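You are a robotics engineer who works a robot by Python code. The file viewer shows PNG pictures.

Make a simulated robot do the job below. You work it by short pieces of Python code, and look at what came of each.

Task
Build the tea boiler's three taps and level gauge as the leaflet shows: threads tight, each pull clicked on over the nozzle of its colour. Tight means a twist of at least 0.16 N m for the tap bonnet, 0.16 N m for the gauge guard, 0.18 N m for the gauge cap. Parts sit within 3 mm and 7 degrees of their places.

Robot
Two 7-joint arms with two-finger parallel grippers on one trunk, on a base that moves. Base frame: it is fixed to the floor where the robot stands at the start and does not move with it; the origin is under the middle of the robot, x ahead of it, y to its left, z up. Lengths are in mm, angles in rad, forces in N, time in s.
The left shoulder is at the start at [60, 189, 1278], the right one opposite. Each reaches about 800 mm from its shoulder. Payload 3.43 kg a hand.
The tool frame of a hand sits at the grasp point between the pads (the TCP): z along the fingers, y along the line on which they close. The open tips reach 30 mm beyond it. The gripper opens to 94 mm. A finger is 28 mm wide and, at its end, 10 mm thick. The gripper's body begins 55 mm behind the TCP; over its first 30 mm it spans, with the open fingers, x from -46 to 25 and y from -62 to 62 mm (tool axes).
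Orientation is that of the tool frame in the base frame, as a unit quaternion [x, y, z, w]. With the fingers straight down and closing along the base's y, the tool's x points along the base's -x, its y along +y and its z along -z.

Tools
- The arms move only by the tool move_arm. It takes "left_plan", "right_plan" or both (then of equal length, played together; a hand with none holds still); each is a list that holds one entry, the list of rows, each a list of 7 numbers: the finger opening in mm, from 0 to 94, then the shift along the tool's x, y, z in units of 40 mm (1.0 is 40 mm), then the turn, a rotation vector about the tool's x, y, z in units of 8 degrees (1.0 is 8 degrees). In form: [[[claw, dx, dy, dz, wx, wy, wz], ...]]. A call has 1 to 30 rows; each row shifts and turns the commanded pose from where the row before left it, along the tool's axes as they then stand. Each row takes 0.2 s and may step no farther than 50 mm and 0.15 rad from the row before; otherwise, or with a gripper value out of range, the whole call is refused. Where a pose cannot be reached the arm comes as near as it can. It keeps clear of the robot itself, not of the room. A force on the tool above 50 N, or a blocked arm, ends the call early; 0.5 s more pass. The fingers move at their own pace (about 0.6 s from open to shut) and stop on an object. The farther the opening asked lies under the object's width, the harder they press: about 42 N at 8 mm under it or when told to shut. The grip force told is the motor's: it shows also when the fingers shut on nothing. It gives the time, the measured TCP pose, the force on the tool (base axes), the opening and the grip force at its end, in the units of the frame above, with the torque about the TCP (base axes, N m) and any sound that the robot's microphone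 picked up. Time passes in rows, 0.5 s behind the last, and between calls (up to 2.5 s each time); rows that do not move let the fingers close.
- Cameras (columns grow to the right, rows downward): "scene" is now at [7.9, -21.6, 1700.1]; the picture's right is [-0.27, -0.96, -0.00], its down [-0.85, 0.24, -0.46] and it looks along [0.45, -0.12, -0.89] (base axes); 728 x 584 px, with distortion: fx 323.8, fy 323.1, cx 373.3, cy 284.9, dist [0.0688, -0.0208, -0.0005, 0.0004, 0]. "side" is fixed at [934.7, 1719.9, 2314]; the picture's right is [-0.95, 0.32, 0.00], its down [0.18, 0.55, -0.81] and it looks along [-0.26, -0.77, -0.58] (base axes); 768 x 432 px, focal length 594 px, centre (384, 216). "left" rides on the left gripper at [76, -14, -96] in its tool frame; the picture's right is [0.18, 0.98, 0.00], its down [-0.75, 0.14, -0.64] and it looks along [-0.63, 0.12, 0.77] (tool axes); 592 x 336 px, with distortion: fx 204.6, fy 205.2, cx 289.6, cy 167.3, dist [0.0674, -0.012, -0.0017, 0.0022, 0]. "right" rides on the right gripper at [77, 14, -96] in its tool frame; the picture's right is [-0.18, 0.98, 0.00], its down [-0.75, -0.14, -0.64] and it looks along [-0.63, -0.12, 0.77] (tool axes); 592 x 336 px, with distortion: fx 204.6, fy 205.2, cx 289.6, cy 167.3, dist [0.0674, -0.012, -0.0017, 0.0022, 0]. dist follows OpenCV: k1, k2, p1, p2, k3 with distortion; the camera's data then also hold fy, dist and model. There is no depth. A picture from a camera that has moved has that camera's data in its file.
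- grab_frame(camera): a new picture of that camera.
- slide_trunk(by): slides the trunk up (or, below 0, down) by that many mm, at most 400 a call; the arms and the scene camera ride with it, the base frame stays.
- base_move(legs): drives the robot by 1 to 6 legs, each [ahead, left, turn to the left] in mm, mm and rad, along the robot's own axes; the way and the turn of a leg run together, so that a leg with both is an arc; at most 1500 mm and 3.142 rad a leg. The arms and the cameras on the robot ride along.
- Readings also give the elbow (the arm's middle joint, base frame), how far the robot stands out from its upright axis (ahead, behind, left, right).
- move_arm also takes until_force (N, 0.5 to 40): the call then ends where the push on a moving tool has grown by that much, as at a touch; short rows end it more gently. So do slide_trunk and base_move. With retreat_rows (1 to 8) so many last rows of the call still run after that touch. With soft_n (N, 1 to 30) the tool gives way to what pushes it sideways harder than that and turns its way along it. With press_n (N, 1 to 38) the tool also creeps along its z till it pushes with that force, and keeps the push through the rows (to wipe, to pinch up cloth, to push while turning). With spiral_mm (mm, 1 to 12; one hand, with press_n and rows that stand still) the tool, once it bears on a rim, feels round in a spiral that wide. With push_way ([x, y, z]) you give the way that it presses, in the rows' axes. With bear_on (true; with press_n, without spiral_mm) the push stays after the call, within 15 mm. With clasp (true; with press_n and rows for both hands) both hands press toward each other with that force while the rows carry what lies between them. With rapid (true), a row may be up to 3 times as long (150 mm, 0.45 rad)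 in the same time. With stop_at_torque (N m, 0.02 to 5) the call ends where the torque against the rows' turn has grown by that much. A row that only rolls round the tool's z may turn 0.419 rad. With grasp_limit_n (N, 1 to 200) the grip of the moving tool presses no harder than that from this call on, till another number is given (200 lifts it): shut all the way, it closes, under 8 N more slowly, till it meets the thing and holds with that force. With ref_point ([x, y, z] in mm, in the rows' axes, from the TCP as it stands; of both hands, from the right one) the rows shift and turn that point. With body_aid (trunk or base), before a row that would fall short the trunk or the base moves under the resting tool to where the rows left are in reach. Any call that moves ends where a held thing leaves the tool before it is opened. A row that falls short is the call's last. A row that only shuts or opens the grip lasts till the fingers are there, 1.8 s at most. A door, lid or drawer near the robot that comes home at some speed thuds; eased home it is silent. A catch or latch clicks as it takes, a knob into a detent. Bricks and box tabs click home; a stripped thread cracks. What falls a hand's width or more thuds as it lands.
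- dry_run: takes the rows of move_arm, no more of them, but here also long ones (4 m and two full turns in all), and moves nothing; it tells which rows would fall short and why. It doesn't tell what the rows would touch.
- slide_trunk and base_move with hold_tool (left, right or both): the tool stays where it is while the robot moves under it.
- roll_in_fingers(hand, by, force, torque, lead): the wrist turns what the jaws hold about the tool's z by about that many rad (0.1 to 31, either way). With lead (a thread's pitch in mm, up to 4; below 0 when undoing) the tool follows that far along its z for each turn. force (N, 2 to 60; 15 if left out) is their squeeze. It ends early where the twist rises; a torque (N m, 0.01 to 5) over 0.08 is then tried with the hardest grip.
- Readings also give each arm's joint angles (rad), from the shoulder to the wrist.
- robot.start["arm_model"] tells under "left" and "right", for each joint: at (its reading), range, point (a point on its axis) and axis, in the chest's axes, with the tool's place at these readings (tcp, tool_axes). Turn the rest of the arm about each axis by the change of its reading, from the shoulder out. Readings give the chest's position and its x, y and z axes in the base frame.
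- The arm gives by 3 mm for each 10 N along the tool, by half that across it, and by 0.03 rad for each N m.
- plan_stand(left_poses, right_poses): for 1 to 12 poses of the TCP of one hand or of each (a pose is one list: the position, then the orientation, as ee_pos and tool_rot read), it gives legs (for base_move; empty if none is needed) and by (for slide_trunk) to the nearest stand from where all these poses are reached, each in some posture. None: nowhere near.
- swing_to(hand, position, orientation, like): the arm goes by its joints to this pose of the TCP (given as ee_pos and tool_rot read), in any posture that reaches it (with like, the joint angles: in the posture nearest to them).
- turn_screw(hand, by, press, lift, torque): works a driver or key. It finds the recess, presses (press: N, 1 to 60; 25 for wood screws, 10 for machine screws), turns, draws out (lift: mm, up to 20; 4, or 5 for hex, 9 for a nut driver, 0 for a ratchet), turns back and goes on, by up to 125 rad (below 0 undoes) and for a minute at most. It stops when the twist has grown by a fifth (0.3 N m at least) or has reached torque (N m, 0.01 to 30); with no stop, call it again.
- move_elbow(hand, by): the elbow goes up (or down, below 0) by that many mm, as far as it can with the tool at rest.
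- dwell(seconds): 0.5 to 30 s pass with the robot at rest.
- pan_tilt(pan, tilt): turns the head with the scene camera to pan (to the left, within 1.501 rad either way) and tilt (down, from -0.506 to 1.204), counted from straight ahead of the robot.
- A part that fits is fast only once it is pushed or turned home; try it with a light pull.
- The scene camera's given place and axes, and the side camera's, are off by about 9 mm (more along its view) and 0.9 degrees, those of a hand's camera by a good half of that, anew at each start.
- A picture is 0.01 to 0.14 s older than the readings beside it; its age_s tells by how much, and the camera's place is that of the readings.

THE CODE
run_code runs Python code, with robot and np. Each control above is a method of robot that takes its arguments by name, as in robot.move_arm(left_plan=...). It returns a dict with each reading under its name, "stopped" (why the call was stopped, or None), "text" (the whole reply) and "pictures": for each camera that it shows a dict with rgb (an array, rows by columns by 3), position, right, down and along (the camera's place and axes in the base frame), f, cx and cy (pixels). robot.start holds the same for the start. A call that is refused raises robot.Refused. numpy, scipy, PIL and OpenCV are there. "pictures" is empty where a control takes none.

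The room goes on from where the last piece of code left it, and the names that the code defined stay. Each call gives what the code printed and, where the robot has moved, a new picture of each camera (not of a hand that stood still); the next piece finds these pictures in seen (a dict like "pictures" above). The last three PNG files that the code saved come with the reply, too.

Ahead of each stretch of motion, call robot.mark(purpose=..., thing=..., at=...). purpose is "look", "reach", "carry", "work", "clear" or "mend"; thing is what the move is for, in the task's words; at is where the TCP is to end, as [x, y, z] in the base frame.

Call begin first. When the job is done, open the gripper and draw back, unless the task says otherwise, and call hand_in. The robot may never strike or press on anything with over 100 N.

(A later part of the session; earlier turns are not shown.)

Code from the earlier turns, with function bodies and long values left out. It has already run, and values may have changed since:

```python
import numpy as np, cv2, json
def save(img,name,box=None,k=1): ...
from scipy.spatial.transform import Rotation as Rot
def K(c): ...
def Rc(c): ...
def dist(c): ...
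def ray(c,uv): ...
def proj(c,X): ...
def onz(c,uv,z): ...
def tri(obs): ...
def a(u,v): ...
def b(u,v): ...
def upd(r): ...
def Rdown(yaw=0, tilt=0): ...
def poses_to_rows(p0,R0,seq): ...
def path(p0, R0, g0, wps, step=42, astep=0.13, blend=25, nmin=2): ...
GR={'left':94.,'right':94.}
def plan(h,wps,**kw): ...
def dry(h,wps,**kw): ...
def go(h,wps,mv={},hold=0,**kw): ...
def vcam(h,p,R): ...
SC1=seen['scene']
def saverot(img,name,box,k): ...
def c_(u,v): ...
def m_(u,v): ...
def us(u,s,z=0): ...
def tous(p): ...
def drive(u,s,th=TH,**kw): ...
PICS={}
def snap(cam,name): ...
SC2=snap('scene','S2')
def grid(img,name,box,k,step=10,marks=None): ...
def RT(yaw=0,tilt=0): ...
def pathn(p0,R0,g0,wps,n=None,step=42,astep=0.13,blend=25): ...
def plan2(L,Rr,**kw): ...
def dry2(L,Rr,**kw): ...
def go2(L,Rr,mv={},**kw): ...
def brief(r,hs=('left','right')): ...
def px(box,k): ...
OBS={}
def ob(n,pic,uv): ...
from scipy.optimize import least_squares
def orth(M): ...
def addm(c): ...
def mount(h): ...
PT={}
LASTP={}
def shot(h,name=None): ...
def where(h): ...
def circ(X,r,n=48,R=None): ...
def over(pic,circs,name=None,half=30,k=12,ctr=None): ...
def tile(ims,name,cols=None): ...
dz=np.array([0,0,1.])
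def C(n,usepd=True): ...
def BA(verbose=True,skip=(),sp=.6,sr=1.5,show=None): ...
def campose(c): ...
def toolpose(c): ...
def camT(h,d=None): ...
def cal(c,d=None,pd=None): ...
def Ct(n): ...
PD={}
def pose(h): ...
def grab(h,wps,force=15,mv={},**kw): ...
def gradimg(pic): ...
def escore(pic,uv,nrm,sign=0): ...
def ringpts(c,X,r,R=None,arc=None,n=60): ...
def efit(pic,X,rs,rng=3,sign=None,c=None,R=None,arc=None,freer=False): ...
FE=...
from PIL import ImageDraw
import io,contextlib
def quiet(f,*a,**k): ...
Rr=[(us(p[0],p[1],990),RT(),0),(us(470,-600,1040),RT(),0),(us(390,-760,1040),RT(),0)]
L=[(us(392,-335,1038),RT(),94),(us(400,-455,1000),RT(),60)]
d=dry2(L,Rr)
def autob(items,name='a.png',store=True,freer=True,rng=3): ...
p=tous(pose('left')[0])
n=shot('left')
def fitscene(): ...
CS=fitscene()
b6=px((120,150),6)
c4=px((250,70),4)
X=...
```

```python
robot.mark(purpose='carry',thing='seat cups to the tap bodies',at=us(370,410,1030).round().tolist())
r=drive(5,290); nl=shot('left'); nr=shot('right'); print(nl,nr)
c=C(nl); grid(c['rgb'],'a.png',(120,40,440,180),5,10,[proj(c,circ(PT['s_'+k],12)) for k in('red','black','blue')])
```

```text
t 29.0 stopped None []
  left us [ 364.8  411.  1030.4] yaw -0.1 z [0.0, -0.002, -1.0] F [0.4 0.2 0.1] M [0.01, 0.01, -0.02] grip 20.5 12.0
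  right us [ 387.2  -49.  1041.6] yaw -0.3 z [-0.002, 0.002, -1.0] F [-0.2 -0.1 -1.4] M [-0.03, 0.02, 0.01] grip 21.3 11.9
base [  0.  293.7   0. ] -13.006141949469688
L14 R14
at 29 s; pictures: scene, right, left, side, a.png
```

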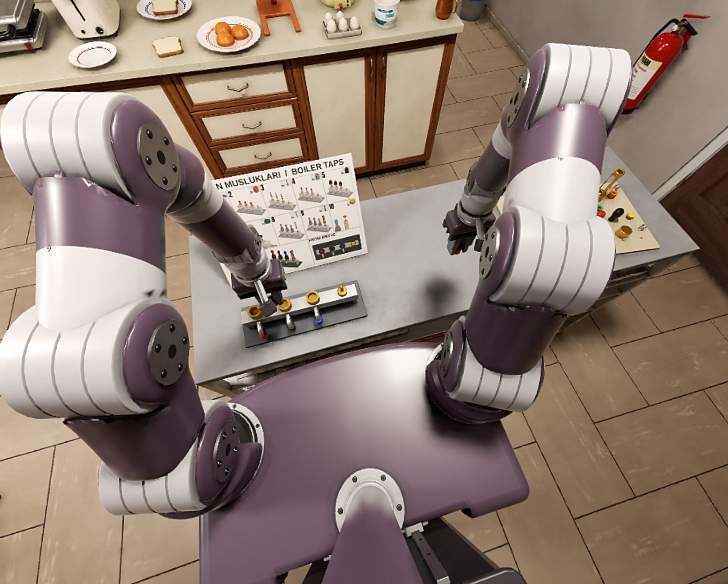

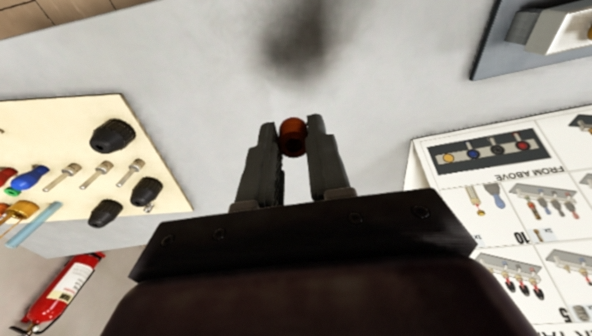

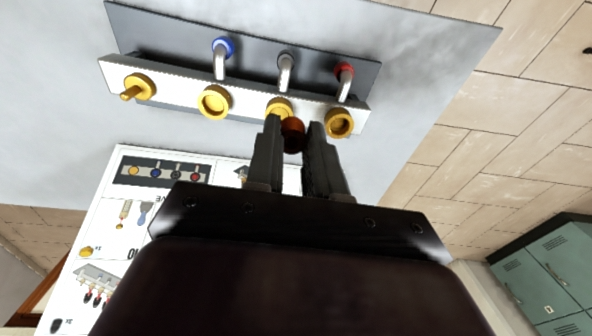

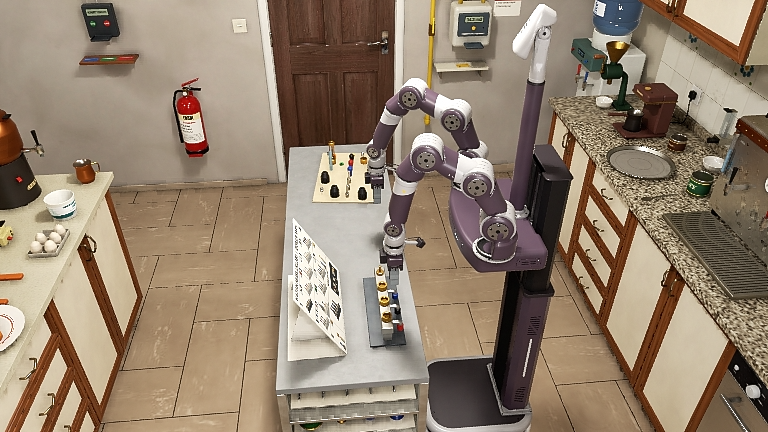

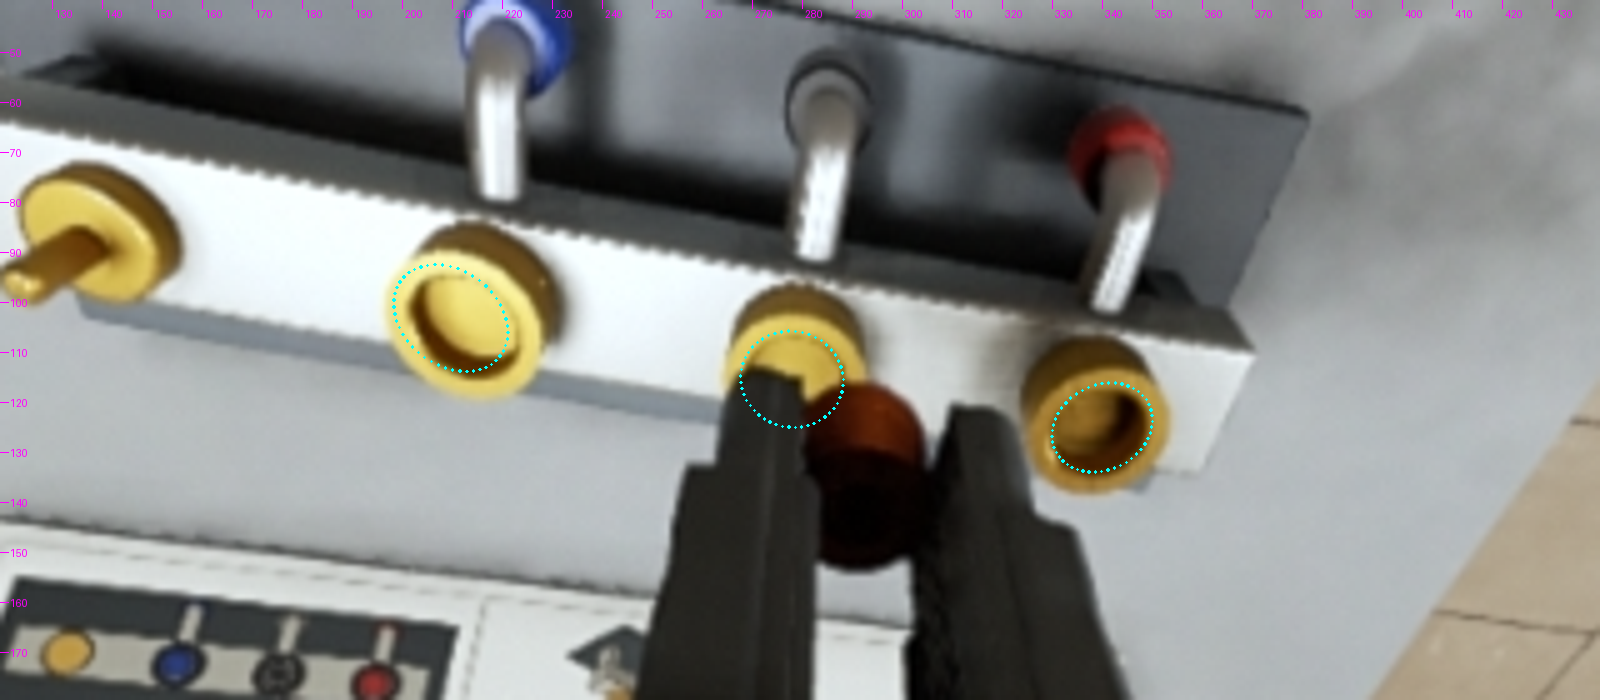

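```python
for k in('red','black','blue'): FE['s_'+k]=([16,11.8],[0,0])
autob([('L14','s_red'),('L14','s_blue'),('L0','s_red'),('L0','s_black'),('L0','s_blue')],rng=4,name='b.png')
BA(sp=.5,sr=1.2,verbose=False)
for k in('red','blue'): print(tous(PT['s_'+k]))
p=tous(PT['s_red'])
robot.mark(purpose='carry',thing='seat cup to the red tap',at=us(p[0],p[1],945).round().tolist())
r=go('left',[(us(p[0],p[1],995),RT(),0)],step=30); n=shot('left'); print(n)
PT['s_black']=(PT['s_red']+PT['s_blue'])/2
autob([(n,'s_red'),(n,'s_black'),(n,'s_blue')],rng=4)
grid(PICS[n]['rgb'],'c.png',(20,20,380,170),4,10)
```

```text
L14 s_red shift [-0.52, 0.9] r [16.81, 11.54]
L14 s_blue shift [3.12, 1.45] r [16.43, 11.93]
L0 s_red shift [-0.17, 0.12] r [13.98, 9.64]
L0 s_black shift [0.13, 0.23] r [16.92, 10.49]
L0 s_blue shift [-0.35, -0.31] r [13.72, 10.58]
[396.  478.6 910.3]
[397.5 328.8 910.7]
t 30.1 stopped None []
  left us [395.4 476.3 996.7] yaw -0.1 z [-0.002, -0.002, -1.0] F [-0.2  1.2 -0.3] M [-0.03, 0.0, -0.01] grip 20.5 12.0
   {"left joints allow a turn about the tool's z of": [2.967, -2.967]}
L15
L15 s_red shift [0.58, 0.24] r [16.77, 11.83]
L15 s_black shift [0.88, 0.89] r [16.92, 12.23]
L15 s_blue shift [0.57, 1.31] r [16.89, 12.19]
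at 30 s; pictures: scene, left, side, b.png, a.png, c.png
```

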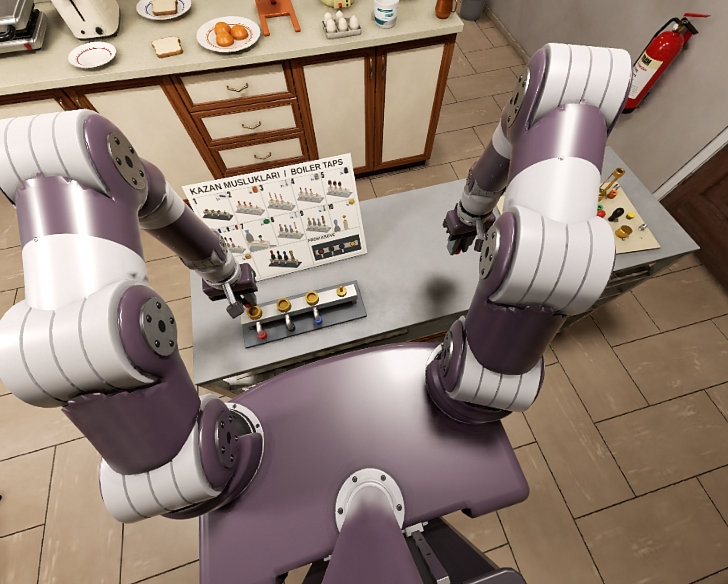

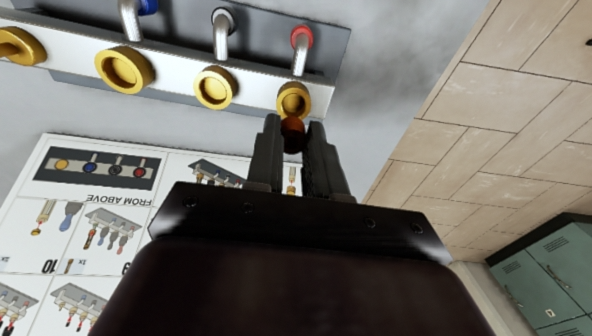

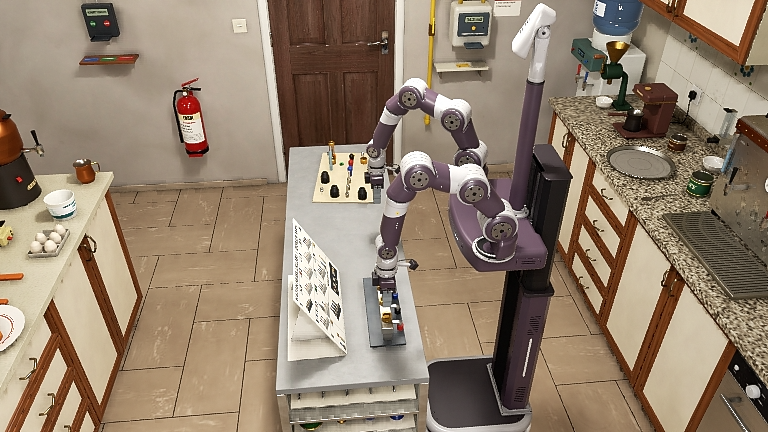

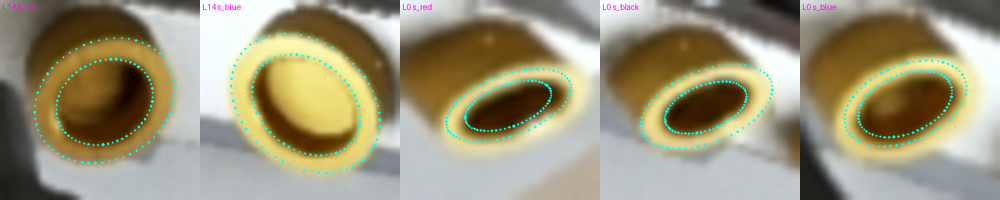

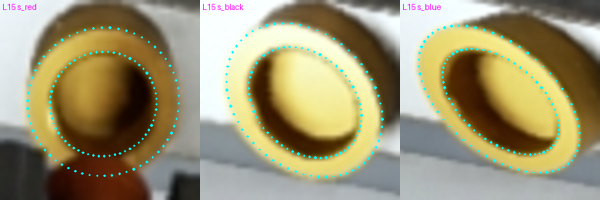

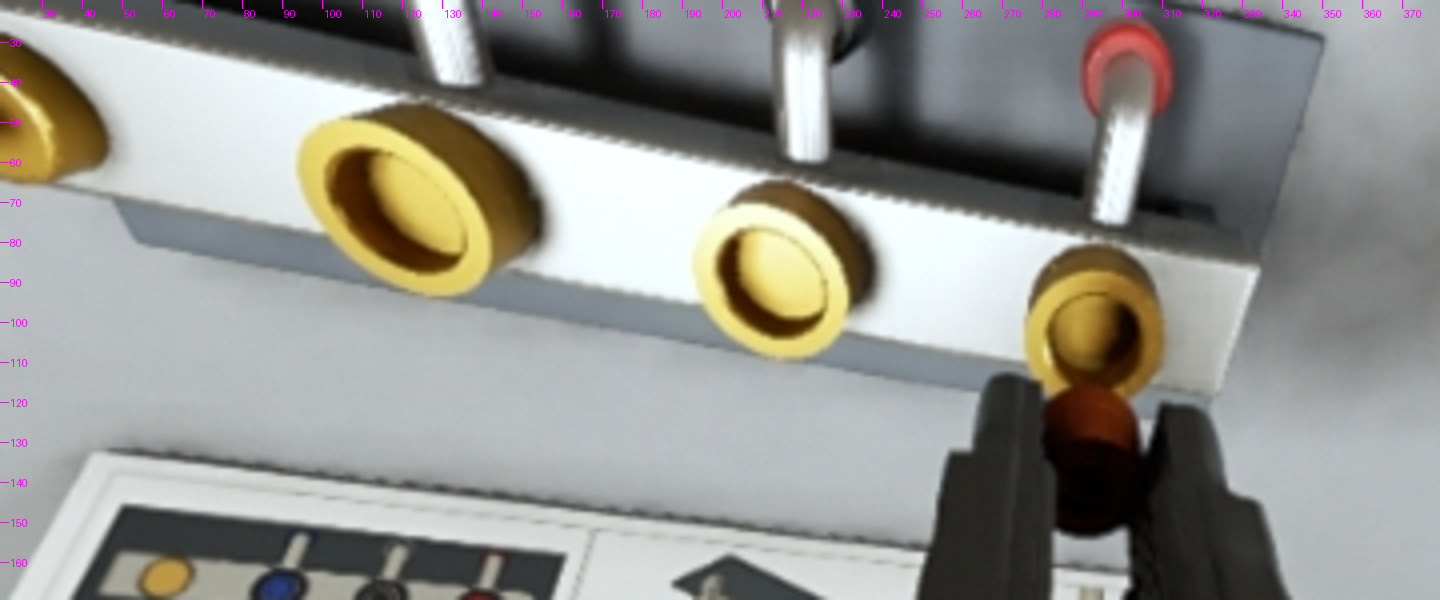

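```python
BA(sp=.5,sr=1.2,show=('s_red','s_black','s_blue','cup1','cup2','peg1'))
def bright(img,g=.55): return (255*(img/255.)**g).astype(np.uint8)
def inhand(pic,circs,box=(268,100,318,165),k=11,g=.55):
    c=Ct(pic); return grid(bright(c['rgb'],g),None,box,k,10,[proj(c,circ(*a)) for a in circs])
for h,n,nm,pic in(('left','L12','cup1','L13'),('right','R12','cup2','R14')):
    c=C(n); print(h,c['R'].inv().apply(PT[nm]-c['t']))
tile([inhand('L13',[([0,0,22.2],11),([0,0,41.2],11)]),inhand('R14',[([0,0,19.7],11),([0,0,38.7],11)])],'a.png')
c=C('L15'); tile([over('L15',[(PT[k],12.1),(PT[k]-11*dz,12.1),(PT[k]-16*dz,16.9)],half=32,k=8) for k in('s_blue','s_black')],'b.png')
```

```text
cost 35.238323899285334
L [-3.3  3.6 -8.3 -1.4 12.3 -2.3] [0.5 0.7 1.5 2.4 2.3 1.7]
R [-2.6  1.9 -2.  -0.5 -1.9  7. ] [0.4 0.6 1.5 2.7 2.2 1.7]
w,dy,dz [13.1  0.4  0.4]
L11 pd [ 0.  -0.2  0.1] [-0.2 -0.3 -0.1] | tcp reading - cam [-0.   0.5  0.2] [ 0.8 -0.5 -0.1]
R4 pd [ 0.2 -0.1 -0.1] [-1.  -0.2  0.4] | tcp reading - cam [ 0.8 -0.4 -0.6] [-0.8  0.5  0.5]
R11 pd [ 0.3  0.5 -0.1] [ 0.3 -0.4  0.3] | tcp reading - cam [-0.2  0.8 -0. ] [ 1.  -0.8 -0.1]
R12 pd [-0.1 -0.9  0.2] [ 0.3 -0.1 -0.4] | tcp reading - cam [ 0.1 -0.5 -0.3] [ 0.2 -0.8 -0.9]
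L12 pd [-0.   0.3 -0.5] [1.  0.5 0.6] | tcp reading - cam [-0.8 -0.7  0.8] [-0.6  0.1 -1.2]
L0 pd [ 0.2 -0.   0. ] [-0.1 -0.2 -0.1] | tcp reading - cam [-0.1  0.3 -0.5] [ 0.3  0.1 -0.3]
L14 pd [-0.   0.2  0.1] [0.  0.  0.2] | tcp reading - cam [-0.4 -0.2  0.4] [-0.2  0.5  0.1]
L15 pd [-0.2 -0.1 -0.1] [ 0.2  0.1 -0.5] | tcp reading - cam [0.  0.  0.7] [-0.7  0.6  0.3]
cup1 [ 414.6 -548.7  846.5] [0.8 0.4 1.6] 4
peg1 [ 397.  -535.2  829.4] [0.8 0.4 1.6] 3
cup2 [ 514.9 -526.7  846.3] [1.  0.5 1.8] 4
s_red [396.3 479.  909.8] [1.2 0.6 2.2] 3
s_black [397.  404.4 911. ] [1.  0.6 1.9] 2
s_blue [398.  328.9 910.7] [0.9 0.7 1.6] 3
rms 0.5332503791980209
[]
left [-0.9  0.3 21.2]
right [-0.5 -0.2 19.4]
at 30 s; pictures: a.png, b.png
```

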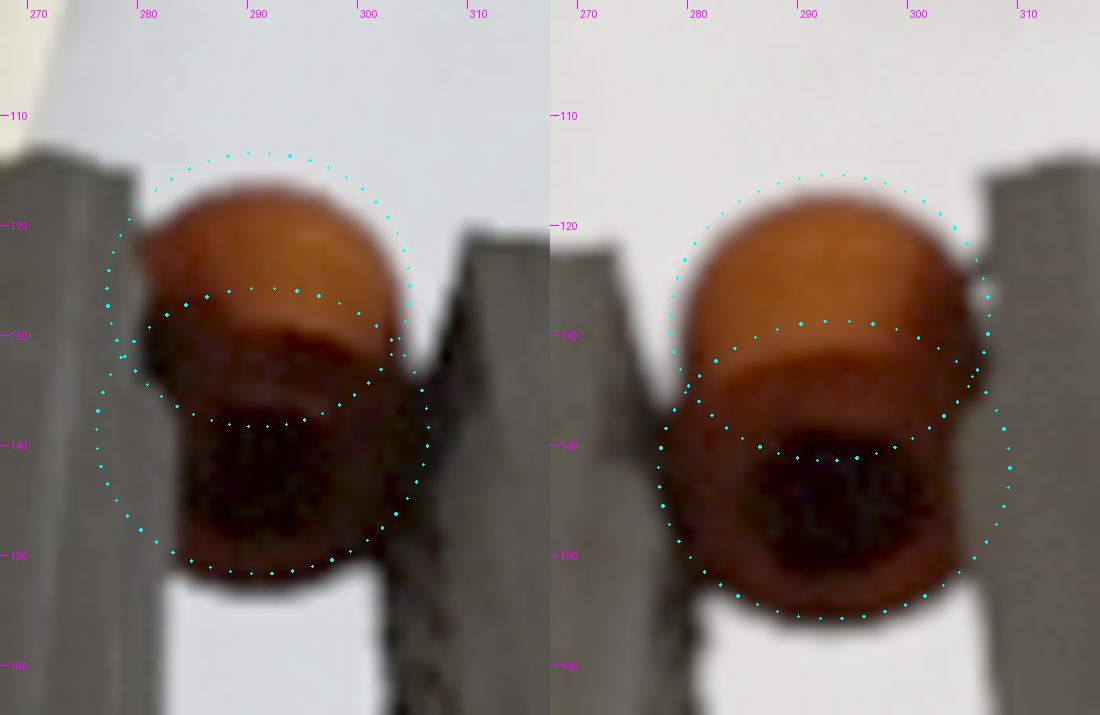

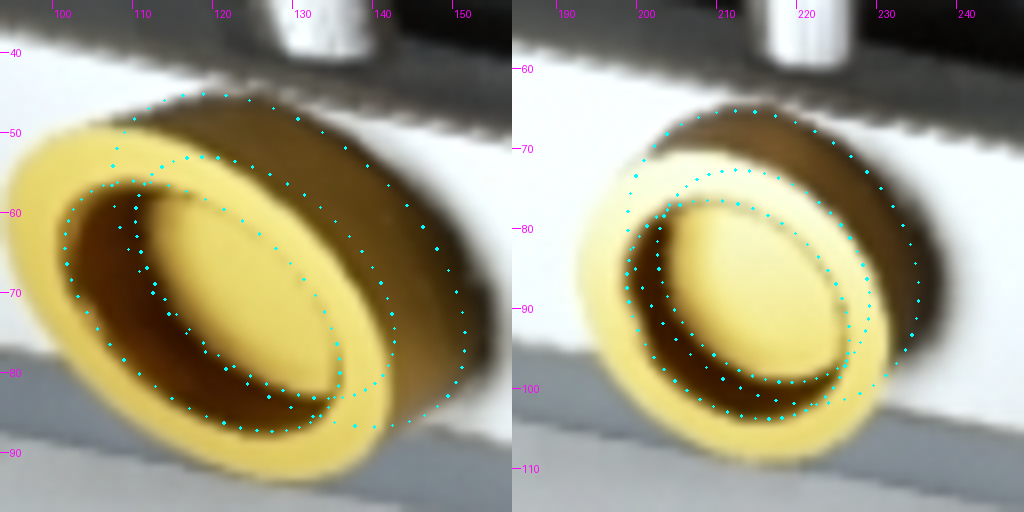

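```python
def loc(pic,names,name='a.png',rng=4,sp=.6,sr=1.2,verbose=True):
    autob([(pic,n) for n in names],name=name,rng=rng)
    c=PICS[pic]; c.pop('_tp',None); c['_tp']=toolpose(c)
    X=np.array([PT[n] for n in names]); uv=np.array([OBS[n][pic] for n in names])
    f=lambda x: np.r_[((proj(cal(c,None,x),X)-uv)/.3).ravel(),x[:3]/sp,x[3:]/sr]
    s=least_squares(f,np.zeros(6),loss='soft_l1',f_scale=2); PD[pic]=s.x
    cc=C(pic)
    if verbose: print('loc',pic,'pd',tous(s.x[:3]),tous(s.x[3:]),'res',np.round(s.fun[:-6]*.3,2).tolist(),'tcp',np.round(tous(cc['t']),2).tolist(),'z',np.round(tous(cc['R'].apply([0,0,1])),4).tolist())
HOLD={'left':np.array([-1.0,0,41.2]),'right':np.array([-.5,0,39.5])}
def tcp_for(h,X,R): return np.array(X)-R.apply(HOLD[h])
def tipnow(h):
    p,R=pose(h); return p+R.apply(HOLD[h])
X=PT['s_red']
r=go('left',[(tcp_for('left',X+5*dz,RT()),RT(),0)],step=20); n=shot('left'); print(n)
loc(n,['s_black','s_blue']); print('tip - target',tous(tipnow('left')-X))
c=C(n); grid(bright(c['rgb'],.7),'b.png',(255,90,330,165),9,10,[proj(c,circ(X,12.1)),proj(c,circ(X,16.9))])
```

```text
t 31.2 stopped None []
  left us [395.6 480.2 955. ] yaw -0.1 z [-0.002, -0.0, -1.0] F [ 0.4 -0.5 -0.6] M [-0.01, -0.0, 0.01] grip 20.5 11.6
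   {"left joints allow a turn about the tool's z of": [2.967, -2.967]}
L16
L16 s_black shift [1.02, -0.24] r [16.83, 12.22]
L16 s_blue shift [1.39, 0.35] r [16.82, 12.26]
loc L16 pd [-0.  -0.5  0.3] [-0.1  0.  -0.4] res [-0.09, 0.26, -0.0, -0.21] tcp [395.79, 479.56, 955.28] z [-0.0012, 0.0003, -1.0]
tip - target [0.5 0.5 4.2]
at 31 s; pictures: scene, left, side, a.png, b.png
```

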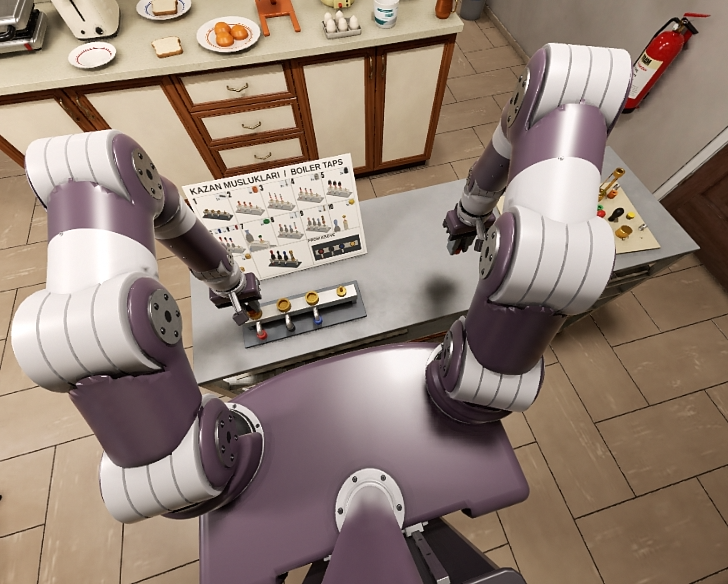

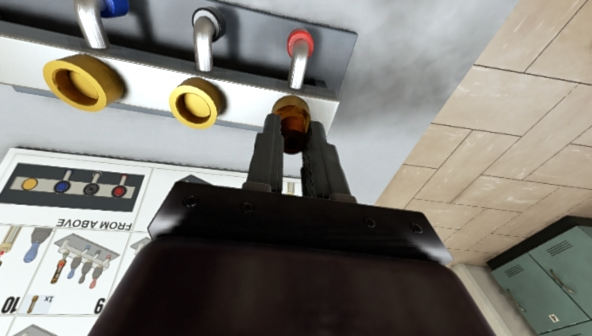

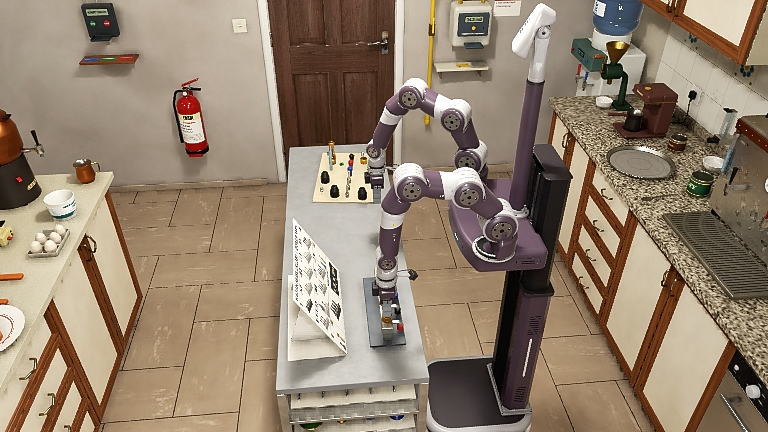

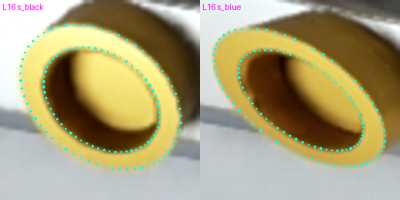

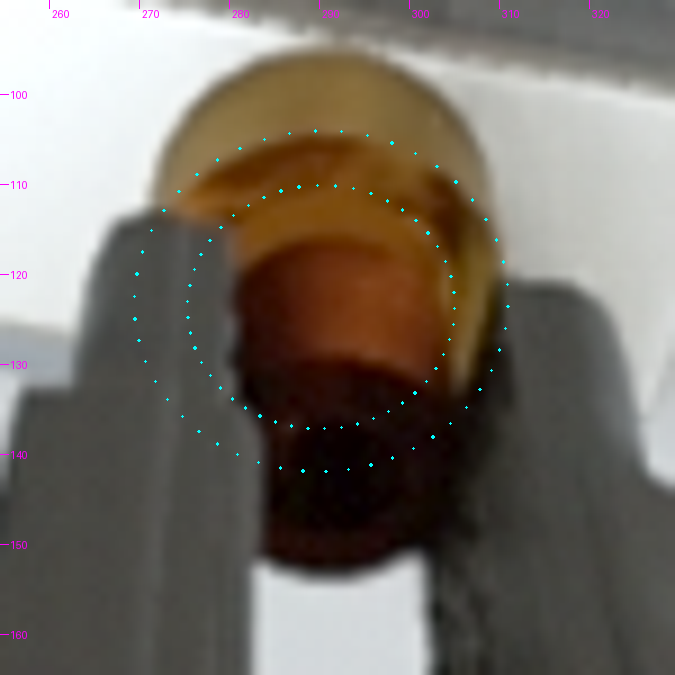

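```python
def lower(h,X,depth,force=4,step=4,R=None,mv={}):
    # first row lines up, the rest go straight down
    R=RT() if R is None else R
    p,R0=pose(h); t=tcp_for(h,X,R); z1=t[2]-depth; n=max(2,int(np.ceil((p[2]-z1)/step)))
    zs=np.r_[p[2]-.25*(p[2]-z1)/n,np.linspace(p[2],z1,n+1)[1:]]
    rows=poses_to_rows(p,R0,[(np.array([t[0],t[1],z]),R,GR[h]) for z in zs])
    r=upd(robot.move_arm(**{h+'_plan':[rows]},until_force=force,**mv)); brief(r,(h,)); n=shot(h); print(n,'tip - target',tous(tipnow(h)-X)); return r
robot.mark(purpose='carry',thing='seat cup into the red tap',at=us(395.5,479,939).round().tolist())
r=lower('left',X,14)
n=LASTP['left']; loc(n,['s_black','s_blue'],name=None); print(tous(tipnow('left')-X))
c=C(n); grid(bright(c['rgb'],.7),'b.png',(255,100,330,175),7,10,[proj(c,circ(X,12.1)),proj(c,circ(X,16.9))])
```

```text
t 32.4 stopped stopped in row 4 (left hand): the force on the tool changed by as much as was asked; the commanded pose now lies on the row's line, as far along as the tool got []
  left us [394.3 478.8 953.1] yaw -0.1 z [-0.002, -0.0, -1.0] F [-0.1 -0.  -0.3] M [-0.01, 0.03, 0.02] grip 20.5 12.2
   {"left joints allow a turn about the tool's z of": [2.967, -2.967], 'stopped in row 4 (left hand)': "the force on the tool changed by as much as was asked; the commanded pose now lies on the row's line, as far along as the tool got"}
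L17 tip - target [-0.6 -0.2  1.8]
loc L17 pd [ 0.6  0.3 -0.4] [ 0.6 -0.1 -0.1] res [-0.19, 0.33, 0.2, -0.25] tcp [395.25, 479.12, 952.42] z [-0.0009, 0.0007, -1.0]
[-0.   0.1  1.4]
at 32 s; pictures: scene, side, b.png
```

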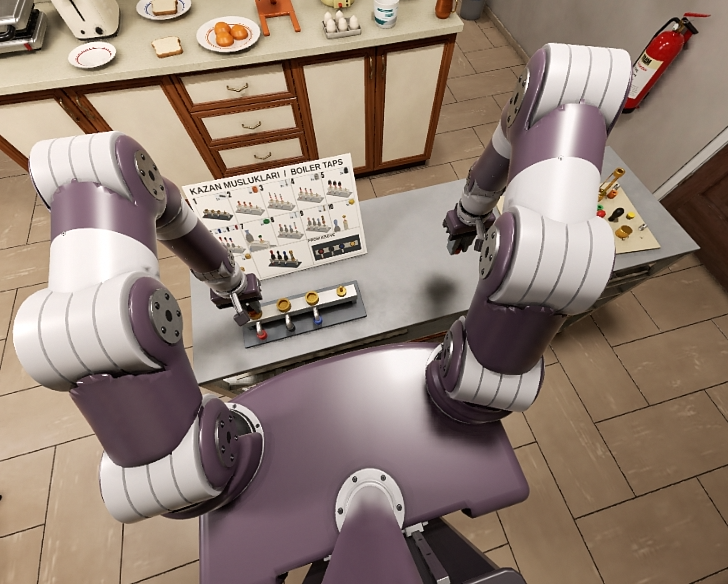

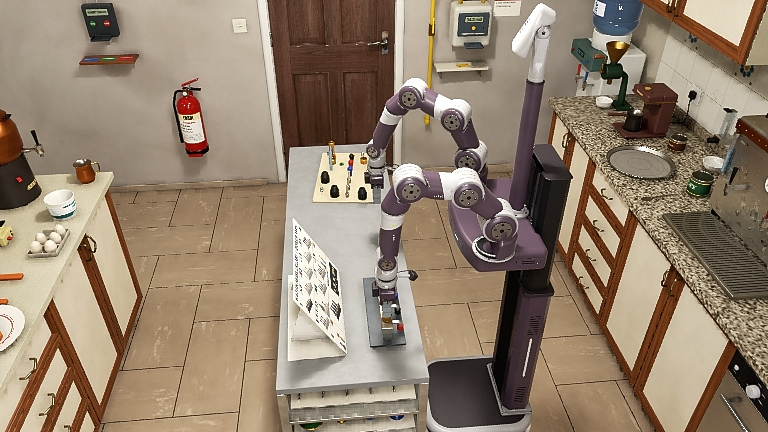

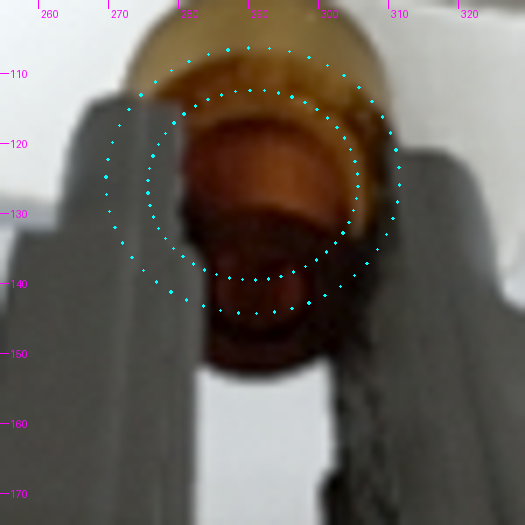

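```python
def spiral(h,press=8,mm=3,n=3,**kw):
    r=upd(robot.move_arm(**{h+'_plan':[[[GR[h],0,0,0,0,0,0]]*n]},press_n=press,spiral_mm=mm,**kw)); brief(r,(h,)); 
    print([l for l in r['text'].split('\n') if not any(l.startswith(k) for k in('left','right','t:','trunk','robot x','stands','chest','head'))]); return r
robot.mark(purpose='work',thing='seat cup into the red tap',at=us(395.5,479,939).round().tolist())
r=spiral('left',8,3)
n=shot('left'); loc(n,['s_black','s_blue'],name=None); print(n,tous(tipnow('left')-X))
c=C(n); grid(bright(c['rgb'],.7),'b.png',(255,100,330,175),7,10,[proj(c,circ(X,12.1)),proj(c,circ(X,16.9))])
```

```text
t 35.3 stopped stopped in row 3 (left hand): it sank and bears again, or is held from two sides; the commanded pose is now the measured one []
  left us [395.5 478.9 945.7] yaw 0.1 z [-0.008, -0.005, -1.0] F [-0.4 -0.8  2. ] M [-0.05, 0.03, -0.01] grip 20.4 12.4
   {'left_mean force': [-1.18, 0.37, 5.2], 'right_mean force': [-0.15, 0.14, -0.11], "left joints allow a turn about the tool's z of": [2.967, -3.142], 'the left tool went since the first touch': [0.1, 0.3, -7.0], 'stopped in row 3 (left hand)': 'it sank and bears again, or is held from two sides; the commanded pose is now the measured one'}
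['the left tool went since the first touch: [0.1, 0.3, -7.0]', 'stopped in row 3 (left hand): it sank and bears again, or is held from two sides; the commanded pose is now the measured one']
loc L18 pd [-0.   0.5 -0.8] [ 0.7  0.  -0.3] res [-0.08, 0.2, 0.15, -0.25] tcp [395.1, 479.21, 944.52] z [-0.0077, -0.0037, -1.0]
L18 [-0.5  0.  -6.5]
at 35 s; pictures: scene, left, side, b.png
```

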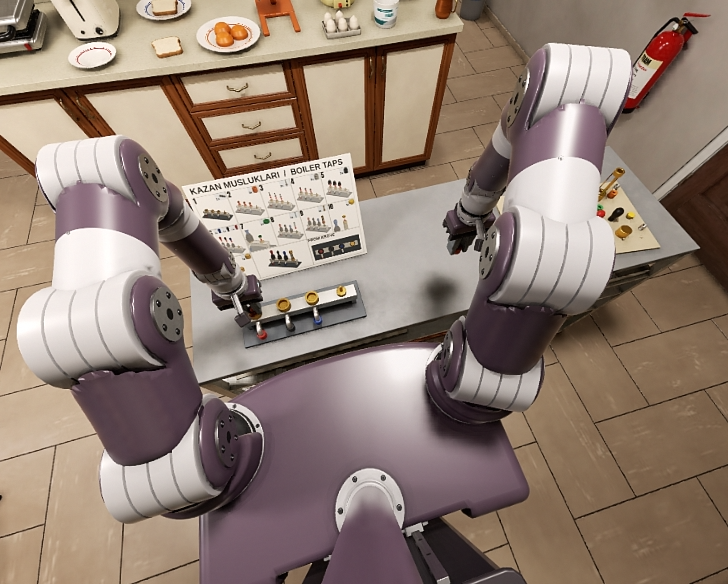

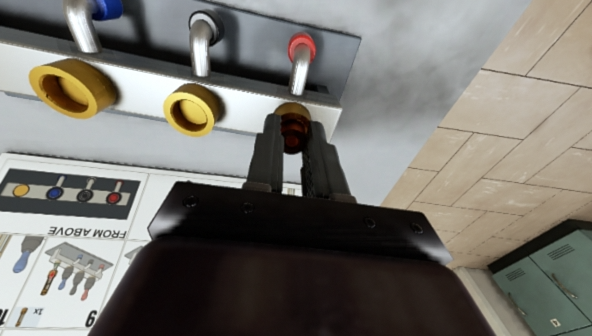

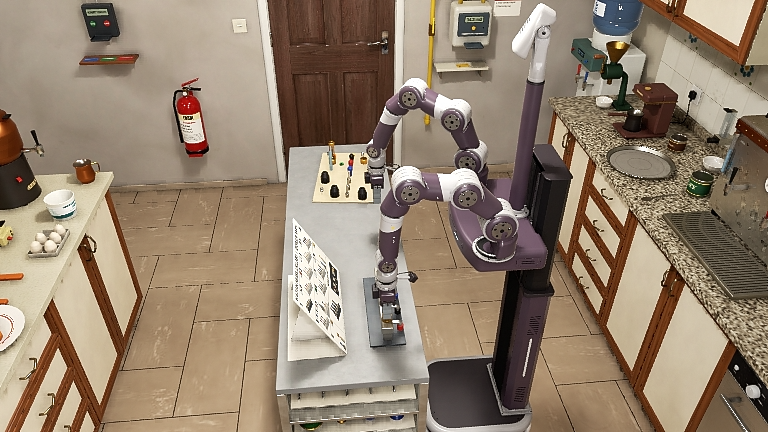

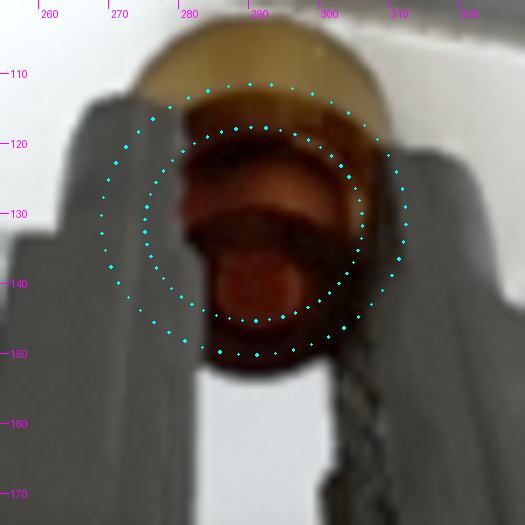

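```python
def press(h,f,n=8,grip=None,**kw):
    if grip: kw['grasp_limit_n']=grip
    r=upd(robot.move_arm(**{h+'_plan':[[[GR[h],0,0,0,0,0,0]]*n]},press_n=f,**kw)); brief(r,(h,))
    print([l for l in r['text'].split('\n') if not any(l.startswith(k) for k in('left','right','t:','trunk','robot x','stands','chest','head'))]); return r
r=press('left',18,8,grip=30)
n=shot('left'); loc(n,['s_black','s_blue'],name=None); print(n,tous(tipnow('left')-X))
c=C(n); tile([grid(bright(PICS[k]['rgb'],.6),None,(260,100,325,165),8,10) for k in('L18',n)],'b.png')
```

```text
t 37.1 stopped None []
  left us [395.4 479.  945.6] yaw 0.2 z [-0.004, -0.0, -1.0] F [-3.2  1.4 16.5] M [0.06, -0.08, 0.03] grip 19.7 28.0
   {'left_mean force': [-2.05, 2.19, 15.85], 'right_mean force': [0.06, 0.0, -0.01], "left joints allow a turn about the tool's z of": [2.967, -3.316]}
[]
loc L19 pd [-0.2 -0.  -0.4] [ 0.4  0.  -0.3] res [-0.13, 0.15, 0.12, -0.21] tcp [394.93, 479.2, 944.84] z [-0.0033, 0.0004, -1.0]
L19 [-0.5  0.2 -6.2]
at 37 s; pictures: scene, side, b.png
```

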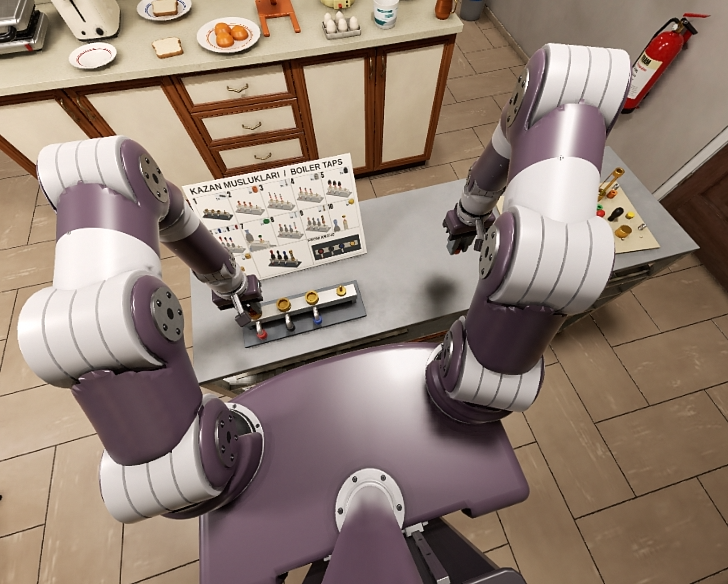

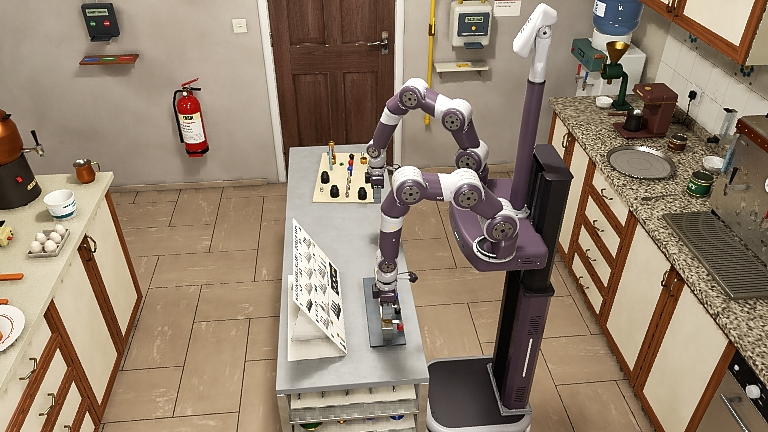

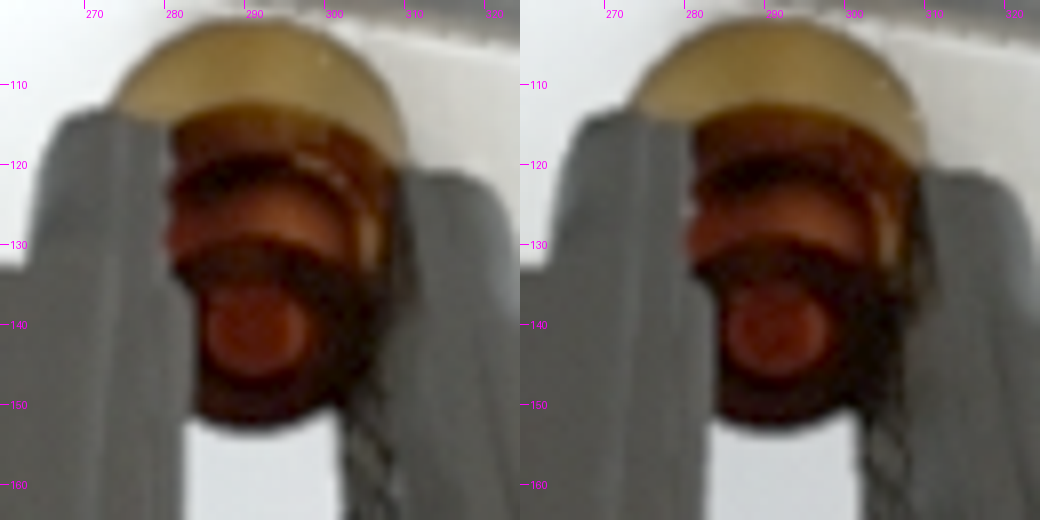

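```python
def rel(h,rows,**kw):
    r=upd(robot.move_arm(**{h+'_plan':[rows]},**kw)); GR[h]=rows[-1][0]; brief(r,(h,)); return r
r=rel('left',[[0,0,0,-.5/40,0,0,0]]*2+[[0,0,0,0,0,0,0]]*3)
n=shot('left'); loc(n,['s_black','s_blue'],name=None)
```

```text
t 38.2 stopped None []
  left us [395.4 479.  945.6] yaw 0.2 z [-0.004, -0.0, -1.0] F [-3.  -0.1 14.1] M [0.1, -0.06, 0.05] grip 19.7 28.0
   {'left_mean force': [-1.95, 1.6, 14.06], 'right_mean force': [-0.24, -0.3, -0.24], "left joints allow a turn about the tool's z of": [2.967, -3.316]}
loc L20 pd [-0.2 -0.1 -0.5] [ 0.5  0.  -0.3] res [-0.14, 0.16, 0.12, -0.22] tcp [394.94, 479.2, 944.85] z [-0.0037, 0.0004, -1.0]
at 38 s; pictures: scene, side
```

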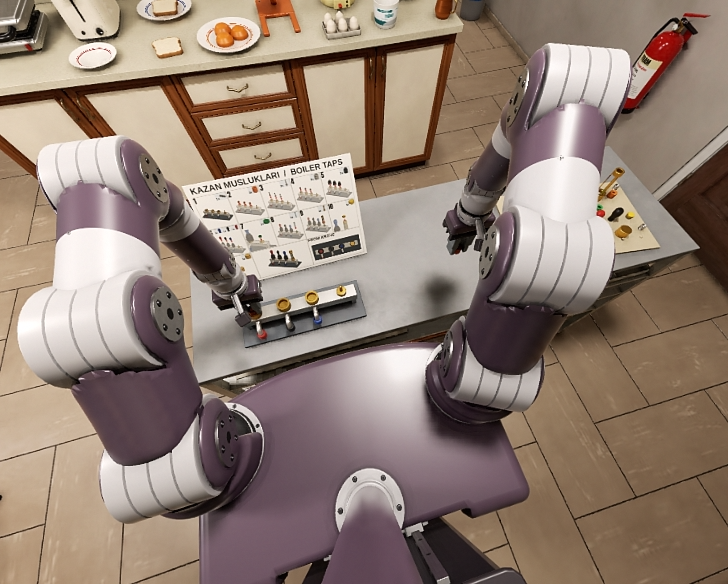

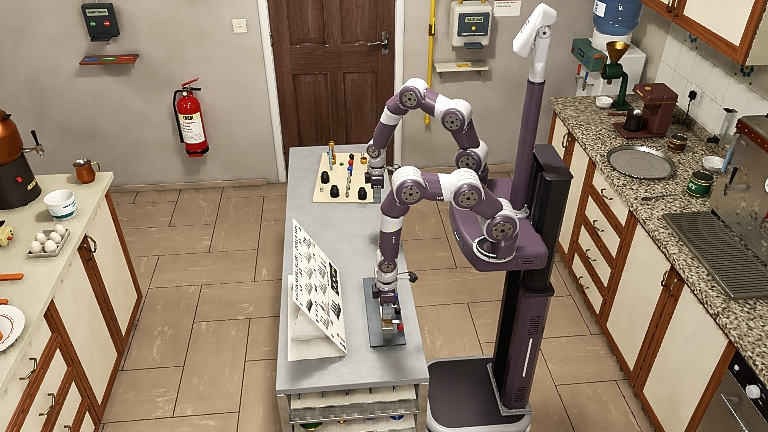

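```python
r=rel('left',[[0,0,0,-2.2/40,0,0,0]]*2+[[0,0,0,-1.0/40,0,0,0]]+[[0,0,0,0,0,0,0]]*4)
n=shot('left'); loc(n,['s_black','s_blue'],name=None)
```

```text
t 40.1 stopped None []
  left us [395.5 478.8 946.1] yaw 0.1 z [-0.008, -0.003, -1.0] F [-0.1  0.2 -1. ] M [0.02, -0.01, -0.02] grip 19.7 27.7
   {'left_mean force': [-0.13, 0.04, -0.09], 'right_mean force': [0.04, -0.17, 0.15], "left joints allow a turn about the tool's z of": [2.967, -3.142]}
loc L21 pd [ 0.1  0.1 -0.7] [ 0.6  0.  -0.2] res [-0.21, 0.16, 0.19, -0.21] tcp [395.21, 479.09, 945.23] z [-0.0074, -0.0023, -1.0]
at 40 s; pictures: scene, side
```

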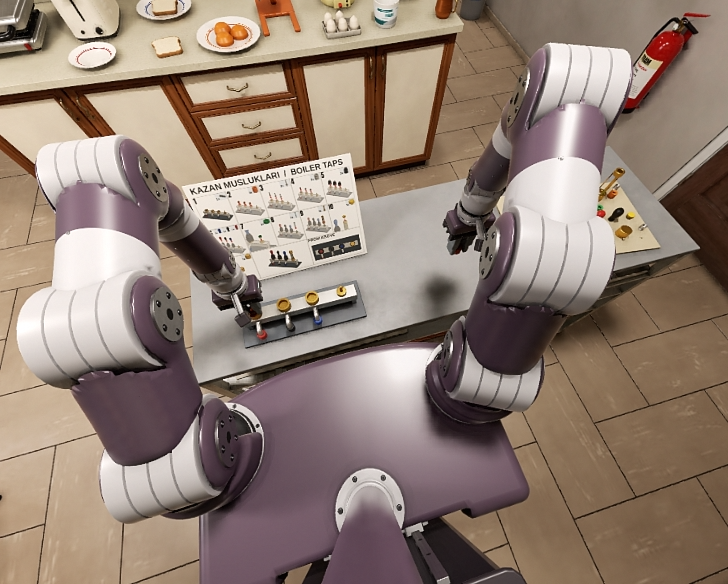

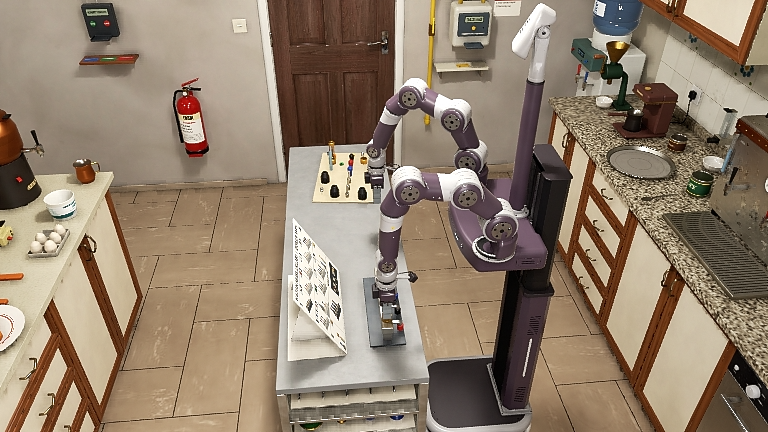

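```python
r=rel('left',[[0,0,0,-1.2/40,0,0,0]]+[[0,0,0,0,0,0,0]]*4)
n=shot('left'); loc(n,['s_black','s_blue'],name=None)
tile([grid(bright(PICS[k]['rgb'],.6),None,(260,100,325,165),7,10) for k in('L18',n)],'b.png')
```

```text
t 41.2 stopped None []
  left us [395.2 478.1 946.7] yaw 0.1 z [-0.008, -0.003, -1.0] F [-0.7  0.7  0.1] M [0.05, 0.03, 0.02] grip 19.7 27.7
   {'left_mean force': [-0.88, 1.23, -0.5], 'right_mean force': [0.2, 0.13, -0.27], "left joints allow a turn about the tool's z of": [2.967, -3.142]}
loc L22 pd [ 0.2  0.3 -0.8] [ 0.7 -0.  -0.1] res [-0.2, 0.2, 0.21, -0.23] tcp [395.2, 478.81, 945.6] z [-0.0077, -0.0021, -1.0]
at 41 s; pictures: scene, side, b.png
```

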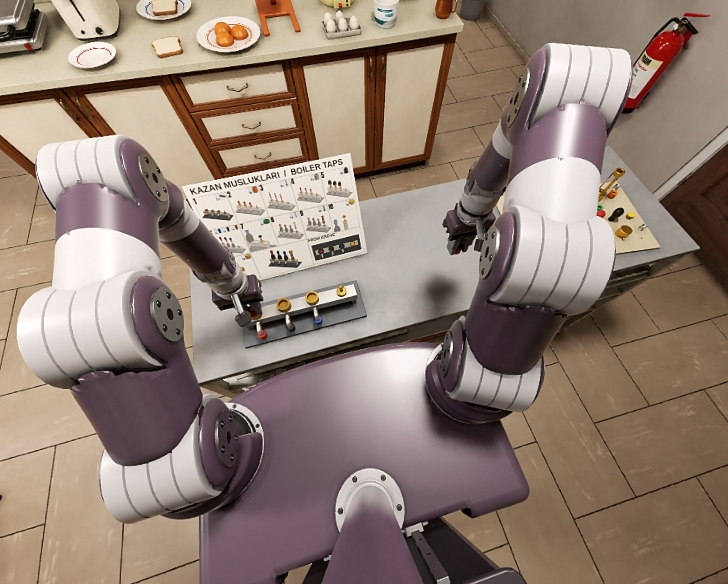

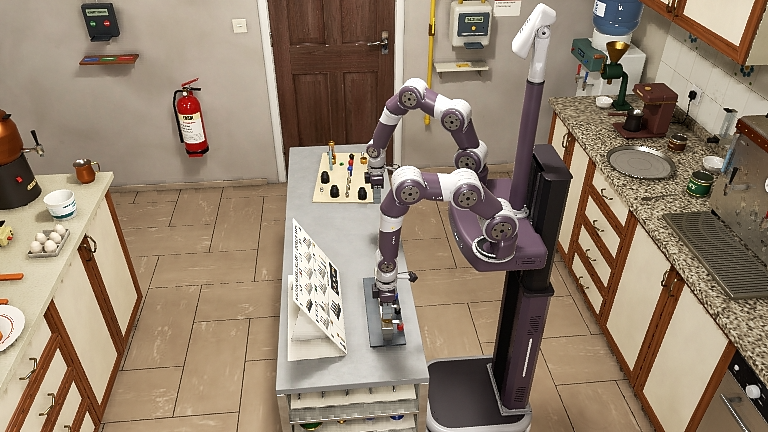

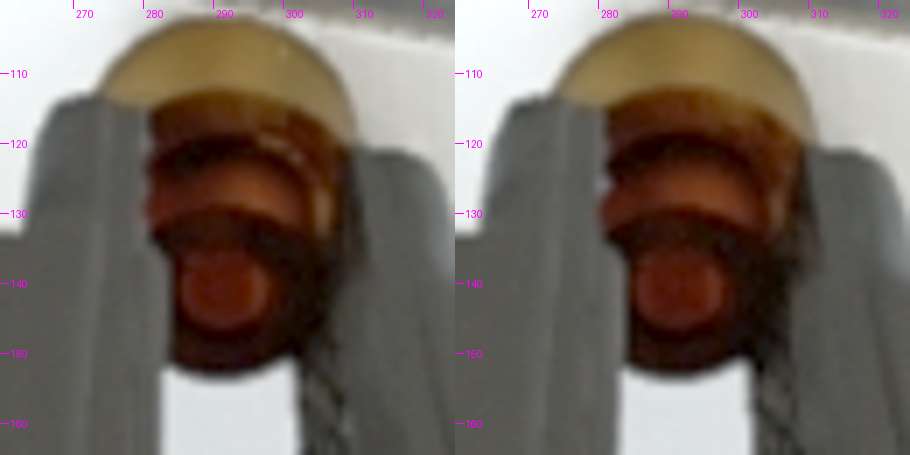

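```python
BA(sp=.5,sr=1.2,show=('s_red','s_black','s_blue','cup3','matFR','matFL','matNL','green','yellow','peg1','stem1','bon2'))
Y=PT['cup3']
tile([over(k,[(Y,11),(Y-12*dz,11),(Y-24*dz,10)],half=28,k=9) for k in('R12','L12','R11')]+[over(k,[(PT['cup1'],11),(PT['cup1']-12*dz,11),(PT['cup1']-24*dz,10)],half=28,k=9) for k in('L3','L11','R13')],'a.png',3)
```

```text
cost 41.249460946757125
L [-3.5  3.7 -8.4 -1.6 12.7 -1.9] [0.5 0.7 1.5 2.2 2.2 1.6]
R [-2.7  1.8 -1.9 -0.6 -1.6  7.3] [0.4 0.6 1.5 2.6 2.2 1.7]
w,dy,dz [13.1  0.4  0.4]
L15 pd [-0.2 -0.3  0.1] [-0.2  0.1 -0.4] | tcp reading - cam [-0.   0.   0.5] [-0.5  0.4  0.3]
L16 pd [-0.  -0.6  0.7] [-0.6  0.  -0.2] | tcp reading - cam [-0.2  0.1 -0.1] [-0.5  0.6 -0.1]
L17 pd [0.6 0.2 0. ] [ 0.2 -0.1  0.2] | tcp reading - cam [-0.4  0.   0.2] [-0.3  0.9 -0.1]
L18 pd [-0.1  0.4 -0.3] [ 0.3  0.  -0.1] | tcp reading - cam [0.3 0.3 0.4] [-0.4 -0.2 -0.9]
L19 pd [-0.3 -0.1 -0.1] [-0.   0.  -0.1] | tcp reading - cam [ 0.2 -0.2  0.3] [-0.4  0.7  0.4]
L20 pd [-0.2 -0.1 -0.1] [ 0.   0.  -0.1] | tcp reading - cam [ 0.2 -0.2  0.3] [-0.4  0.3  0.5]
L21 pd [-0.   0.  -0.3] [0.2 0.  0. ] | tcp reading - cam [ 0.4 -0.2  0.2] [ 0.1  0.4 -0. ]
L22 pd [ 0.1  0.3 -0.4] [ 0.4 -0.   0.1] | tcp reading - cam [ 0.2 -0.4  0.3] [-0.1  0.  -0. ]
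cup3 [ 549.  -715.4  847.3] [0.9 0.8 1.6] 8
green [ 514.2 -651.1  833.2] [0.9 0.7 1.6] 7
stem1 [ 483.1 -484.   887.6] [0.9 0.4 1.6] 6
peg1 [ 397.1 -535.2  829.3] [0.8 0.4 1.6] 3
yellow [ 456.6 -722.6  839.1] [0.8 0.7 1.6] 6
matFR [ 606.3 -779.9  824.1] [1.2 1.2 1.9] 4
matFL [ 658.1 -338.4  821.3] [3.1 1.6 2.9] 4
bon2 [ 552.1 -378.8  877.9] [1.1 0.5 1.6] 7
s_red [396.1 478.7 910.7] [1.1 0.5 2.1] 3
s_black [396.9 404.4 911.5] [0.9 0.5 1.7] 9
s_blue [398.  329.  911.5] [0.8 0.7 1.5] 10
rms 0.5102681224104396
[]
at 41 s; pictures: a.png
```

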